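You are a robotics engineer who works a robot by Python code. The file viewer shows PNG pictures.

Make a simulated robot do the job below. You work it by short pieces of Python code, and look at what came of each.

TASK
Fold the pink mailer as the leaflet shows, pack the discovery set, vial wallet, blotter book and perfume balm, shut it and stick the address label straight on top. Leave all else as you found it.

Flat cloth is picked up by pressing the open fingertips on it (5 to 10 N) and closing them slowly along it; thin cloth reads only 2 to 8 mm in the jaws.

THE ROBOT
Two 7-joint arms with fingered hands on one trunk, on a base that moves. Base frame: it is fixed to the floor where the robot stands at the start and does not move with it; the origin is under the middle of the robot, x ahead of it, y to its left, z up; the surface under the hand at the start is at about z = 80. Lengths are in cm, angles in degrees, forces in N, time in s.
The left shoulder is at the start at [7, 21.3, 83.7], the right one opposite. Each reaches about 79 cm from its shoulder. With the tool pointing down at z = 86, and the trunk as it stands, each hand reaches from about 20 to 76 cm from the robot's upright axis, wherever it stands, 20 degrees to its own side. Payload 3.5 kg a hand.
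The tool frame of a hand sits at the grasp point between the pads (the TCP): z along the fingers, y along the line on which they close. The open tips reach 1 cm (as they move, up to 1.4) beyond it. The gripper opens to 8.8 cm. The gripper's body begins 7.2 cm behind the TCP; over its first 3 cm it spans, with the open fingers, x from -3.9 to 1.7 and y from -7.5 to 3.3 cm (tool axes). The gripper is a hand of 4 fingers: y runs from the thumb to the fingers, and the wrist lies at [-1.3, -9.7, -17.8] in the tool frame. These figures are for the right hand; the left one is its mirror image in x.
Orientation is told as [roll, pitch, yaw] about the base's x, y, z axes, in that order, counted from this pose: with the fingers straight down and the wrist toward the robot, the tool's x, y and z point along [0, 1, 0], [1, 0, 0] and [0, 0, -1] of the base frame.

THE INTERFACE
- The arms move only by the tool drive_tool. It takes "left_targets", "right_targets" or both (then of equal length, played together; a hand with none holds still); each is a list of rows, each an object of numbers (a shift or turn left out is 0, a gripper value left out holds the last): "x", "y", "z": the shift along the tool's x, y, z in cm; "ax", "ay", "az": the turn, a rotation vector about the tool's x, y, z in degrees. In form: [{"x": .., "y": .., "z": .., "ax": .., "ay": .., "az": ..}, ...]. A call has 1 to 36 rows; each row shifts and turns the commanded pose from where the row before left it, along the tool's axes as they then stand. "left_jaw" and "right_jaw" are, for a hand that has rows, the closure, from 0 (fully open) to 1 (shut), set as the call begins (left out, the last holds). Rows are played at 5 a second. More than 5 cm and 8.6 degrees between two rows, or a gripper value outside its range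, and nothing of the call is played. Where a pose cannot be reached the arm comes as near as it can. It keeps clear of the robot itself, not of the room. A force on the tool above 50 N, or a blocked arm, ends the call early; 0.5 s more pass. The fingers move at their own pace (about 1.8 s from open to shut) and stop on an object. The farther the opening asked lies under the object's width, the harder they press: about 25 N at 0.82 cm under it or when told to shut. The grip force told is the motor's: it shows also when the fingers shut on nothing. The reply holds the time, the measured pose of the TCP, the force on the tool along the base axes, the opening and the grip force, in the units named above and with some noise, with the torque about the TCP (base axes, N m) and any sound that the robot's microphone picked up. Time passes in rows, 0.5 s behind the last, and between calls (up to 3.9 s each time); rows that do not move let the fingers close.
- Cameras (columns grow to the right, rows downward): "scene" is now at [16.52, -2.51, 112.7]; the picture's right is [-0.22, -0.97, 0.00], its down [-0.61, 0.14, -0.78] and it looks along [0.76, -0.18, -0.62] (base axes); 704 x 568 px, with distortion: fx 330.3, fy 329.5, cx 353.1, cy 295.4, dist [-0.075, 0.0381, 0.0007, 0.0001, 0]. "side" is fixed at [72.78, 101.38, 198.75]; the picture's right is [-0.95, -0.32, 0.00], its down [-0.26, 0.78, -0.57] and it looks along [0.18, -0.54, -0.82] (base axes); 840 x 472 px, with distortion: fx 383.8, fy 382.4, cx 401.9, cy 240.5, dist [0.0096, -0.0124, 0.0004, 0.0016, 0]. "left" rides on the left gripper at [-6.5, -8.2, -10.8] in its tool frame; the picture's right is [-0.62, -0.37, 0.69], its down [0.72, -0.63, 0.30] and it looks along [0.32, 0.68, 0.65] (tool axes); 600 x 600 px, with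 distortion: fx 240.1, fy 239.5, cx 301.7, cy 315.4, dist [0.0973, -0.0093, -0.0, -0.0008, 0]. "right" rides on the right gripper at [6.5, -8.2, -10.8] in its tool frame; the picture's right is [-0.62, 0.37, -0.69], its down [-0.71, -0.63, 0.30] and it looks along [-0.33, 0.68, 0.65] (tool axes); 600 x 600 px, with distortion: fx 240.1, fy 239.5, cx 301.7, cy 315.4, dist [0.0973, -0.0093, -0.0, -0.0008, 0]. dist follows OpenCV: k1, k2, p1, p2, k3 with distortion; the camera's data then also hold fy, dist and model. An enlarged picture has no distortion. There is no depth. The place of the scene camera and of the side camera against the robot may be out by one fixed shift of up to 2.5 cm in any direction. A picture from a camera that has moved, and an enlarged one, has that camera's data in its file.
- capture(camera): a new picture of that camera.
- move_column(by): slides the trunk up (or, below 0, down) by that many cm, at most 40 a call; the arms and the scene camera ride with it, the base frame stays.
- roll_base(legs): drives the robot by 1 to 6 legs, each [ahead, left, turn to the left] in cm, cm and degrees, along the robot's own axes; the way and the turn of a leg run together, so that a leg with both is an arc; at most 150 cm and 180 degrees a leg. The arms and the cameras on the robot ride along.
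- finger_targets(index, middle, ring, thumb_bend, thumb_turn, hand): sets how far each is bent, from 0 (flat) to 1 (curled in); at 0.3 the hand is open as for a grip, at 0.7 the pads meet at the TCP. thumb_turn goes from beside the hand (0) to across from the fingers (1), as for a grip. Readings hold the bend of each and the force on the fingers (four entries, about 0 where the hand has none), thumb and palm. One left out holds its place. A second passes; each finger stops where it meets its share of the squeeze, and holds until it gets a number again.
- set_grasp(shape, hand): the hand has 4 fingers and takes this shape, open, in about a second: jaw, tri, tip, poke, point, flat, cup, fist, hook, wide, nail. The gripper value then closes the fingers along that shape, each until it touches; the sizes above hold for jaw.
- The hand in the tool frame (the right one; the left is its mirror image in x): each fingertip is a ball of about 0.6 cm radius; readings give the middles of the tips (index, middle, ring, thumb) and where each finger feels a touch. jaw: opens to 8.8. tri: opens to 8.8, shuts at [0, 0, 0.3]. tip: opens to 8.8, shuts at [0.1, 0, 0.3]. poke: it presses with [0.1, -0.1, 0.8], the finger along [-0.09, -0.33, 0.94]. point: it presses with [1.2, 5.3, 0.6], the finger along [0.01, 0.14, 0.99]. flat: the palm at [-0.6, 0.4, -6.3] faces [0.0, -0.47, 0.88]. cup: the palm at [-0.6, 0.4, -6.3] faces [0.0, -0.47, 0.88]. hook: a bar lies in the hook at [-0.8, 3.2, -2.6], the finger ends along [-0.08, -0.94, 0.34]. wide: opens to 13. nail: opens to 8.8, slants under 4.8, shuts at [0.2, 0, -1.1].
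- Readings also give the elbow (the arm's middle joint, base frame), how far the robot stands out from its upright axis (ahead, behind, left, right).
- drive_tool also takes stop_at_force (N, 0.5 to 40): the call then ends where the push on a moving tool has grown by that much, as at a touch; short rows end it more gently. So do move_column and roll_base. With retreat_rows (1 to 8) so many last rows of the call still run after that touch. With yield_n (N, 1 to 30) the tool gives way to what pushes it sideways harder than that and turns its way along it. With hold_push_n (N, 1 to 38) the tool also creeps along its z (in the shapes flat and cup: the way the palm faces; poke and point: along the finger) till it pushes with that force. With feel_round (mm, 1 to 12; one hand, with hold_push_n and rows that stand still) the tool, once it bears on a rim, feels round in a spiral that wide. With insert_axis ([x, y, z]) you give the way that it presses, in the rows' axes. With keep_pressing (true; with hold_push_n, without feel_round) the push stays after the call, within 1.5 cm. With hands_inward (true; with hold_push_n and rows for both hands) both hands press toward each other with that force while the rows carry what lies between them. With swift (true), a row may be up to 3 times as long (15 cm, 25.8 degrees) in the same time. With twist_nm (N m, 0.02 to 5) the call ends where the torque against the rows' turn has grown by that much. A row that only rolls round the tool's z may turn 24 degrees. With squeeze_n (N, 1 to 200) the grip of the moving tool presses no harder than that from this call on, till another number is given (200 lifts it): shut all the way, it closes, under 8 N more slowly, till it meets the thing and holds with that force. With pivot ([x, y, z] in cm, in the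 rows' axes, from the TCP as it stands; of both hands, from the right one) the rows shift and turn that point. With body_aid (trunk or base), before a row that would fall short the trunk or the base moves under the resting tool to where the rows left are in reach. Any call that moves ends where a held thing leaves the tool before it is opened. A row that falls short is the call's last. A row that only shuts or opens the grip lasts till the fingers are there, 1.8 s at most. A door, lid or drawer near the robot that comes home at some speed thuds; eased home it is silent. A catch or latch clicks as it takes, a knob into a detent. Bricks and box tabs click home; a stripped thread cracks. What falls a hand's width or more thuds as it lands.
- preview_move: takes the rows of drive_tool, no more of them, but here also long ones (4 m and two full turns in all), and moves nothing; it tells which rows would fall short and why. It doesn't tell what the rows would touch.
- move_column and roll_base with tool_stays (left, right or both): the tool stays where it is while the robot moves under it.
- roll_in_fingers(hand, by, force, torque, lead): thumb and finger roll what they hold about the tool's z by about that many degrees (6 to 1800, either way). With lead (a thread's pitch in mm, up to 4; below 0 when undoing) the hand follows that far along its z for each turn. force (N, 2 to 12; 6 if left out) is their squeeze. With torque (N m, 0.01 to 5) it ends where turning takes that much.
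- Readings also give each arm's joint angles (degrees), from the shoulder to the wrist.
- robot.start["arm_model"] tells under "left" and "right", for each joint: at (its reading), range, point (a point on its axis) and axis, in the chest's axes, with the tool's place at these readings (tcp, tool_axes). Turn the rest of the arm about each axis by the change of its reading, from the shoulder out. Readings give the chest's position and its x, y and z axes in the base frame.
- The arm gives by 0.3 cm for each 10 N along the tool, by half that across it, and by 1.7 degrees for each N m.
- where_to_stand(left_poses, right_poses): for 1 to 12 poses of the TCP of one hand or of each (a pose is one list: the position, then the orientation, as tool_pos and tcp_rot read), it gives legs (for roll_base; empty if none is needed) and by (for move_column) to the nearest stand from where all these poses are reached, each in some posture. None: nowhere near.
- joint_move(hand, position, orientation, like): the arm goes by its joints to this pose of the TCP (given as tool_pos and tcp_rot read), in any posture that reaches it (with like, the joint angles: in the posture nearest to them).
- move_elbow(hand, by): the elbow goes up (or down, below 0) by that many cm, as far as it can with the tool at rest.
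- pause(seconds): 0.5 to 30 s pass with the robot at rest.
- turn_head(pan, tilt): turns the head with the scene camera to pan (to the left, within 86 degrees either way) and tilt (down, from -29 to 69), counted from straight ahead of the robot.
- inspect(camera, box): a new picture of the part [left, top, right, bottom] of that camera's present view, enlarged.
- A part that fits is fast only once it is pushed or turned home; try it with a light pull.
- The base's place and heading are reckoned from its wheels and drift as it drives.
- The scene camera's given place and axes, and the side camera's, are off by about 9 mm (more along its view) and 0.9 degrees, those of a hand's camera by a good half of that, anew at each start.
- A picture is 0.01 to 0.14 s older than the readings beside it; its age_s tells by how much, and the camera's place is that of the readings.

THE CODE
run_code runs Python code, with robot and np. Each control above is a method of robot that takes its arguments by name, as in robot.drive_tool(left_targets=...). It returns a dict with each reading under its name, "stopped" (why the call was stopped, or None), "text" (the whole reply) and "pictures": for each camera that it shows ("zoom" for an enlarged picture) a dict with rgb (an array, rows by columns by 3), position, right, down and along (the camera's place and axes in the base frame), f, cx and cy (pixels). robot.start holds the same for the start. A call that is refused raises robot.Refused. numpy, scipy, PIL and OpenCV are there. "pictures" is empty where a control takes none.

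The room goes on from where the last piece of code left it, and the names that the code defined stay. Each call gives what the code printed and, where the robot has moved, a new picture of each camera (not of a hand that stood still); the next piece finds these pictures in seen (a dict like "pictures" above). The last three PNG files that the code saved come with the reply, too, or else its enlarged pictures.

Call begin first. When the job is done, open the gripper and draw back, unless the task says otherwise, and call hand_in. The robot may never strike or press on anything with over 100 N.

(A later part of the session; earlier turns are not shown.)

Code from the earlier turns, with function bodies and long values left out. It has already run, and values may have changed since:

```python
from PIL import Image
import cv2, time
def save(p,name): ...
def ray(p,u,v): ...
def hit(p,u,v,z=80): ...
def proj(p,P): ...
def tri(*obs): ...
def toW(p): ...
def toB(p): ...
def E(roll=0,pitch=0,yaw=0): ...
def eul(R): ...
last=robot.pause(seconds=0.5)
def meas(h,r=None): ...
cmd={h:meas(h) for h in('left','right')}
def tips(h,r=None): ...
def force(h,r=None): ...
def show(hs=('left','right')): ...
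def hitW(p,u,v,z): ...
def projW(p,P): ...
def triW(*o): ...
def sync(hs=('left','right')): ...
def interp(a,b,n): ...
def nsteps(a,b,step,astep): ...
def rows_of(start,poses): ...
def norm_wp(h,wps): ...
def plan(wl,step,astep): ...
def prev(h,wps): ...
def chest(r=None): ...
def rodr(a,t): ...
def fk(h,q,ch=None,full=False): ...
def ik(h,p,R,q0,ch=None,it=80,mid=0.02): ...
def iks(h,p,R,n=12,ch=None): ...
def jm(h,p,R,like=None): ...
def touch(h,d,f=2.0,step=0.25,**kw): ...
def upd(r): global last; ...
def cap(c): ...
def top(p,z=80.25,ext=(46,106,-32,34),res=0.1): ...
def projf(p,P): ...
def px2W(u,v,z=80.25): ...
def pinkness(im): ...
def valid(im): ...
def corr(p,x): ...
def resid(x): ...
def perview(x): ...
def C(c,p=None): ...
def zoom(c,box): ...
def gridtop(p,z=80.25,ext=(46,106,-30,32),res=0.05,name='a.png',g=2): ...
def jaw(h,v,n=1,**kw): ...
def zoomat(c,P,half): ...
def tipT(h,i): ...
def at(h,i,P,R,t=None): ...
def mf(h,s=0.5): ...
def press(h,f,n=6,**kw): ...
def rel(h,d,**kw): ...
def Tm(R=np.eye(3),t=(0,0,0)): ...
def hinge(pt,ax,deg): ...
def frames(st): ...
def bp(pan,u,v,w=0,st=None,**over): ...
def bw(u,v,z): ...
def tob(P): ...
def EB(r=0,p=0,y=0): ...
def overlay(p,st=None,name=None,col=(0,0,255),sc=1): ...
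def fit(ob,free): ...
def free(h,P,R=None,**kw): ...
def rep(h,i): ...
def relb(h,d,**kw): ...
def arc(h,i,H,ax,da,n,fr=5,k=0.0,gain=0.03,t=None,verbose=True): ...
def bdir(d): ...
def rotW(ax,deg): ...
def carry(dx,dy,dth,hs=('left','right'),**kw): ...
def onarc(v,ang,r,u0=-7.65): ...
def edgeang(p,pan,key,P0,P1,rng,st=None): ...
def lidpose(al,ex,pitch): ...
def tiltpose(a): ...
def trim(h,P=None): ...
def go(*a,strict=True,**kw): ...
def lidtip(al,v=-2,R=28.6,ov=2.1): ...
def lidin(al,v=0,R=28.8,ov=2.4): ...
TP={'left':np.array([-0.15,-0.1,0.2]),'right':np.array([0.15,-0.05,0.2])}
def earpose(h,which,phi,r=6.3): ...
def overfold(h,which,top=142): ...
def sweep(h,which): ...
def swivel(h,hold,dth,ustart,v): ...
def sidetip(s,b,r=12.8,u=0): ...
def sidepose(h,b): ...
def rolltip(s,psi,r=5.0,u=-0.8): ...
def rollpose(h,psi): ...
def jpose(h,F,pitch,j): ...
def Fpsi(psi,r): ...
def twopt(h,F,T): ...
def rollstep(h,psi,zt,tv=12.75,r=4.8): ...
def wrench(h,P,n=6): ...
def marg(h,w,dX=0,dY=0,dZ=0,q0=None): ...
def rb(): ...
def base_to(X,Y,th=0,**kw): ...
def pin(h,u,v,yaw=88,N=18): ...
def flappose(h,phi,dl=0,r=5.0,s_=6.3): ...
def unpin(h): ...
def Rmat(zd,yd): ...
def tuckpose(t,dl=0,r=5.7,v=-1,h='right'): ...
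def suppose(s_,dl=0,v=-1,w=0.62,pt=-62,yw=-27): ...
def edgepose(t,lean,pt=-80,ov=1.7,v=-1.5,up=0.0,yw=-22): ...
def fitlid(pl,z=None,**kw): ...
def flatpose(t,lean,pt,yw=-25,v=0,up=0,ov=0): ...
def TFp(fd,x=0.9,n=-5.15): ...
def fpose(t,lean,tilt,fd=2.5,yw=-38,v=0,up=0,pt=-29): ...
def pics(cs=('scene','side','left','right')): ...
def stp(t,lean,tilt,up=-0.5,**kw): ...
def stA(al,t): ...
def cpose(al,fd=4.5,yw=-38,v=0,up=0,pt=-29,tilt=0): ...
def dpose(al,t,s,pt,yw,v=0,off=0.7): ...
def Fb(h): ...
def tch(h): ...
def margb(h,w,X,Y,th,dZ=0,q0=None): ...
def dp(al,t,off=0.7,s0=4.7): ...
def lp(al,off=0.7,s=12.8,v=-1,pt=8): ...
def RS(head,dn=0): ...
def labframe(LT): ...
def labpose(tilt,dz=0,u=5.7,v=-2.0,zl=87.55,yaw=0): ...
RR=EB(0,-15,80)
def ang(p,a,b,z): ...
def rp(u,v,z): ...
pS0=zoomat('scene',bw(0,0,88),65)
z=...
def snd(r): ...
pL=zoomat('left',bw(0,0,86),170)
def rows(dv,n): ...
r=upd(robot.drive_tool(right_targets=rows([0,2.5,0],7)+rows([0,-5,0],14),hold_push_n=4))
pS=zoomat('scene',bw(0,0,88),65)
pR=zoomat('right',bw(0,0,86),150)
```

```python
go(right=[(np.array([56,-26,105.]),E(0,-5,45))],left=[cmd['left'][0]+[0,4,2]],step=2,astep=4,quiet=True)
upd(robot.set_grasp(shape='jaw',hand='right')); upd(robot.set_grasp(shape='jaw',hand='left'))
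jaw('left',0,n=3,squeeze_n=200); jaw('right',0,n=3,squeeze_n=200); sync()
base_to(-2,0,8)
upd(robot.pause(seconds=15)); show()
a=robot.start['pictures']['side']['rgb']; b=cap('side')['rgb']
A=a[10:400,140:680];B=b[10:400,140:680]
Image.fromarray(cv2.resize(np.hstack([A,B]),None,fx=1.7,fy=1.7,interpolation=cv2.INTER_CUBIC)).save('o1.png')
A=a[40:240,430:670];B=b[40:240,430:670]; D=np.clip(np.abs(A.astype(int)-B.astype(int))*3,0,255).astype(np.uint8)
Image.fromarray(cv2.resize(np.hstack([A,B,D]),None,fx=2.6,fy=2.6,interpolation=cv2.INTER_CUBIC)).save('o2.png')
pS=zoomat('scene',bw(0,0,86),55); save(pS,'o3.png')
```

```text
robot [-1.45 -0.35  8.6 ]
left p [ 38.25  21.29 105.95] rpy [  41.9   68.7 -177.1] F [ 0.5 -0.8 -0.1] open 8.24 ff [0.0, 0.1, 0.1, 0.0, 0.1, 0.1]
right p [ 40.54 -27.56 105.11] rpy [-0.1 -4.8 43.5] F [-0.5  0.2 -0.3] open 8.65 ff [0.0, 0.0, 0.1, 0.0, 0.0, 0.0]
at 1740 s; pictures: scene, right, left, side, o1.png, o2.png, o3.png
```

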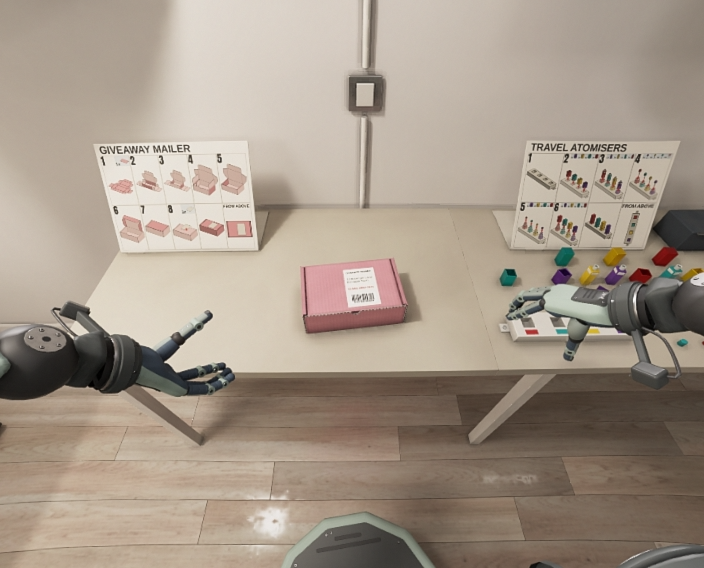

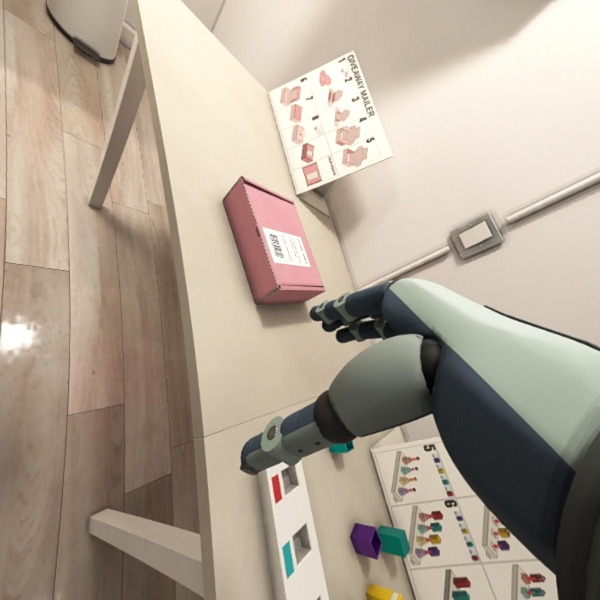

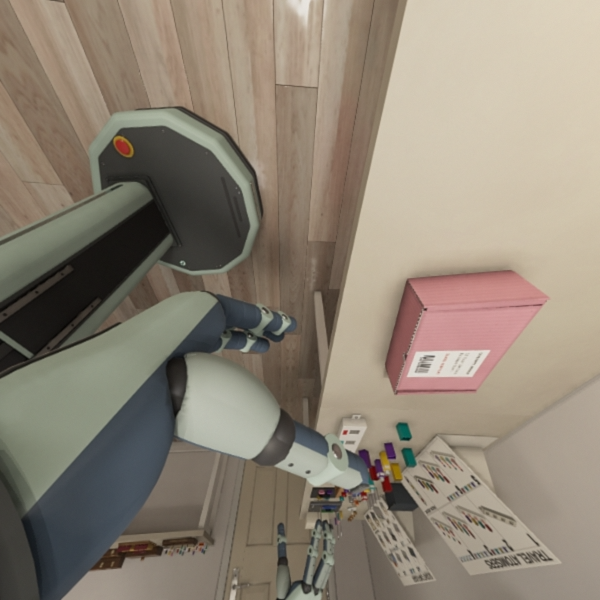

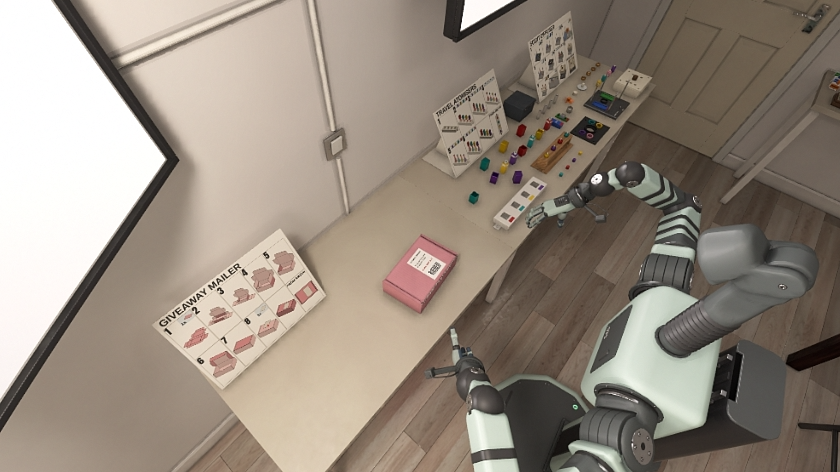

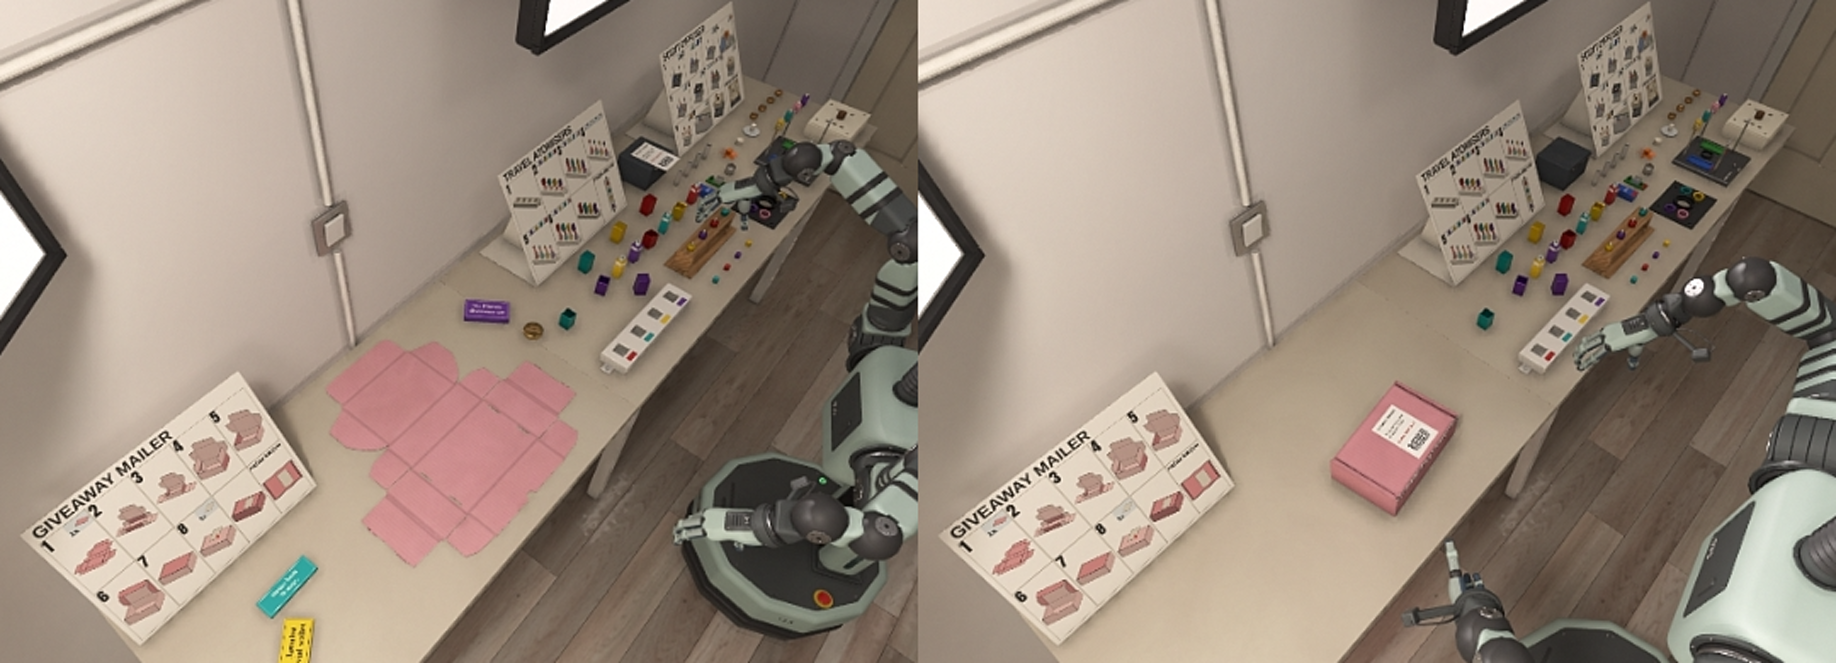

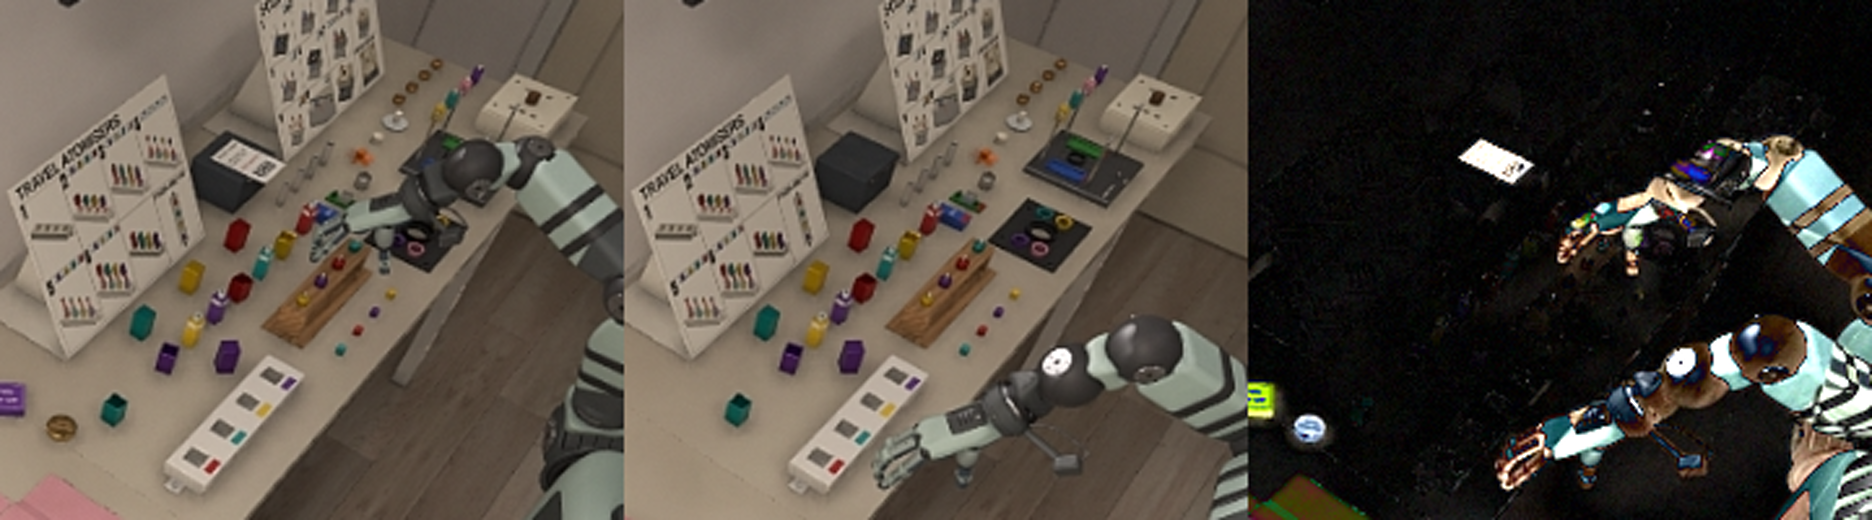

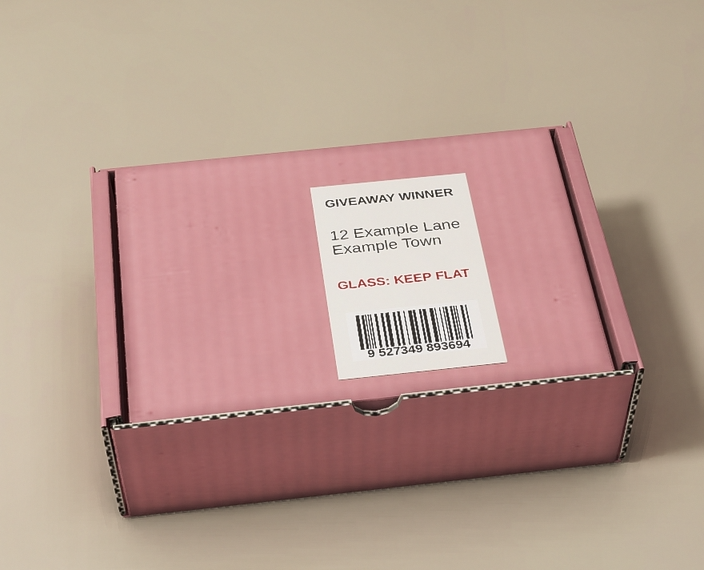

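Request:
hand_in()

```text
Handed in.
```

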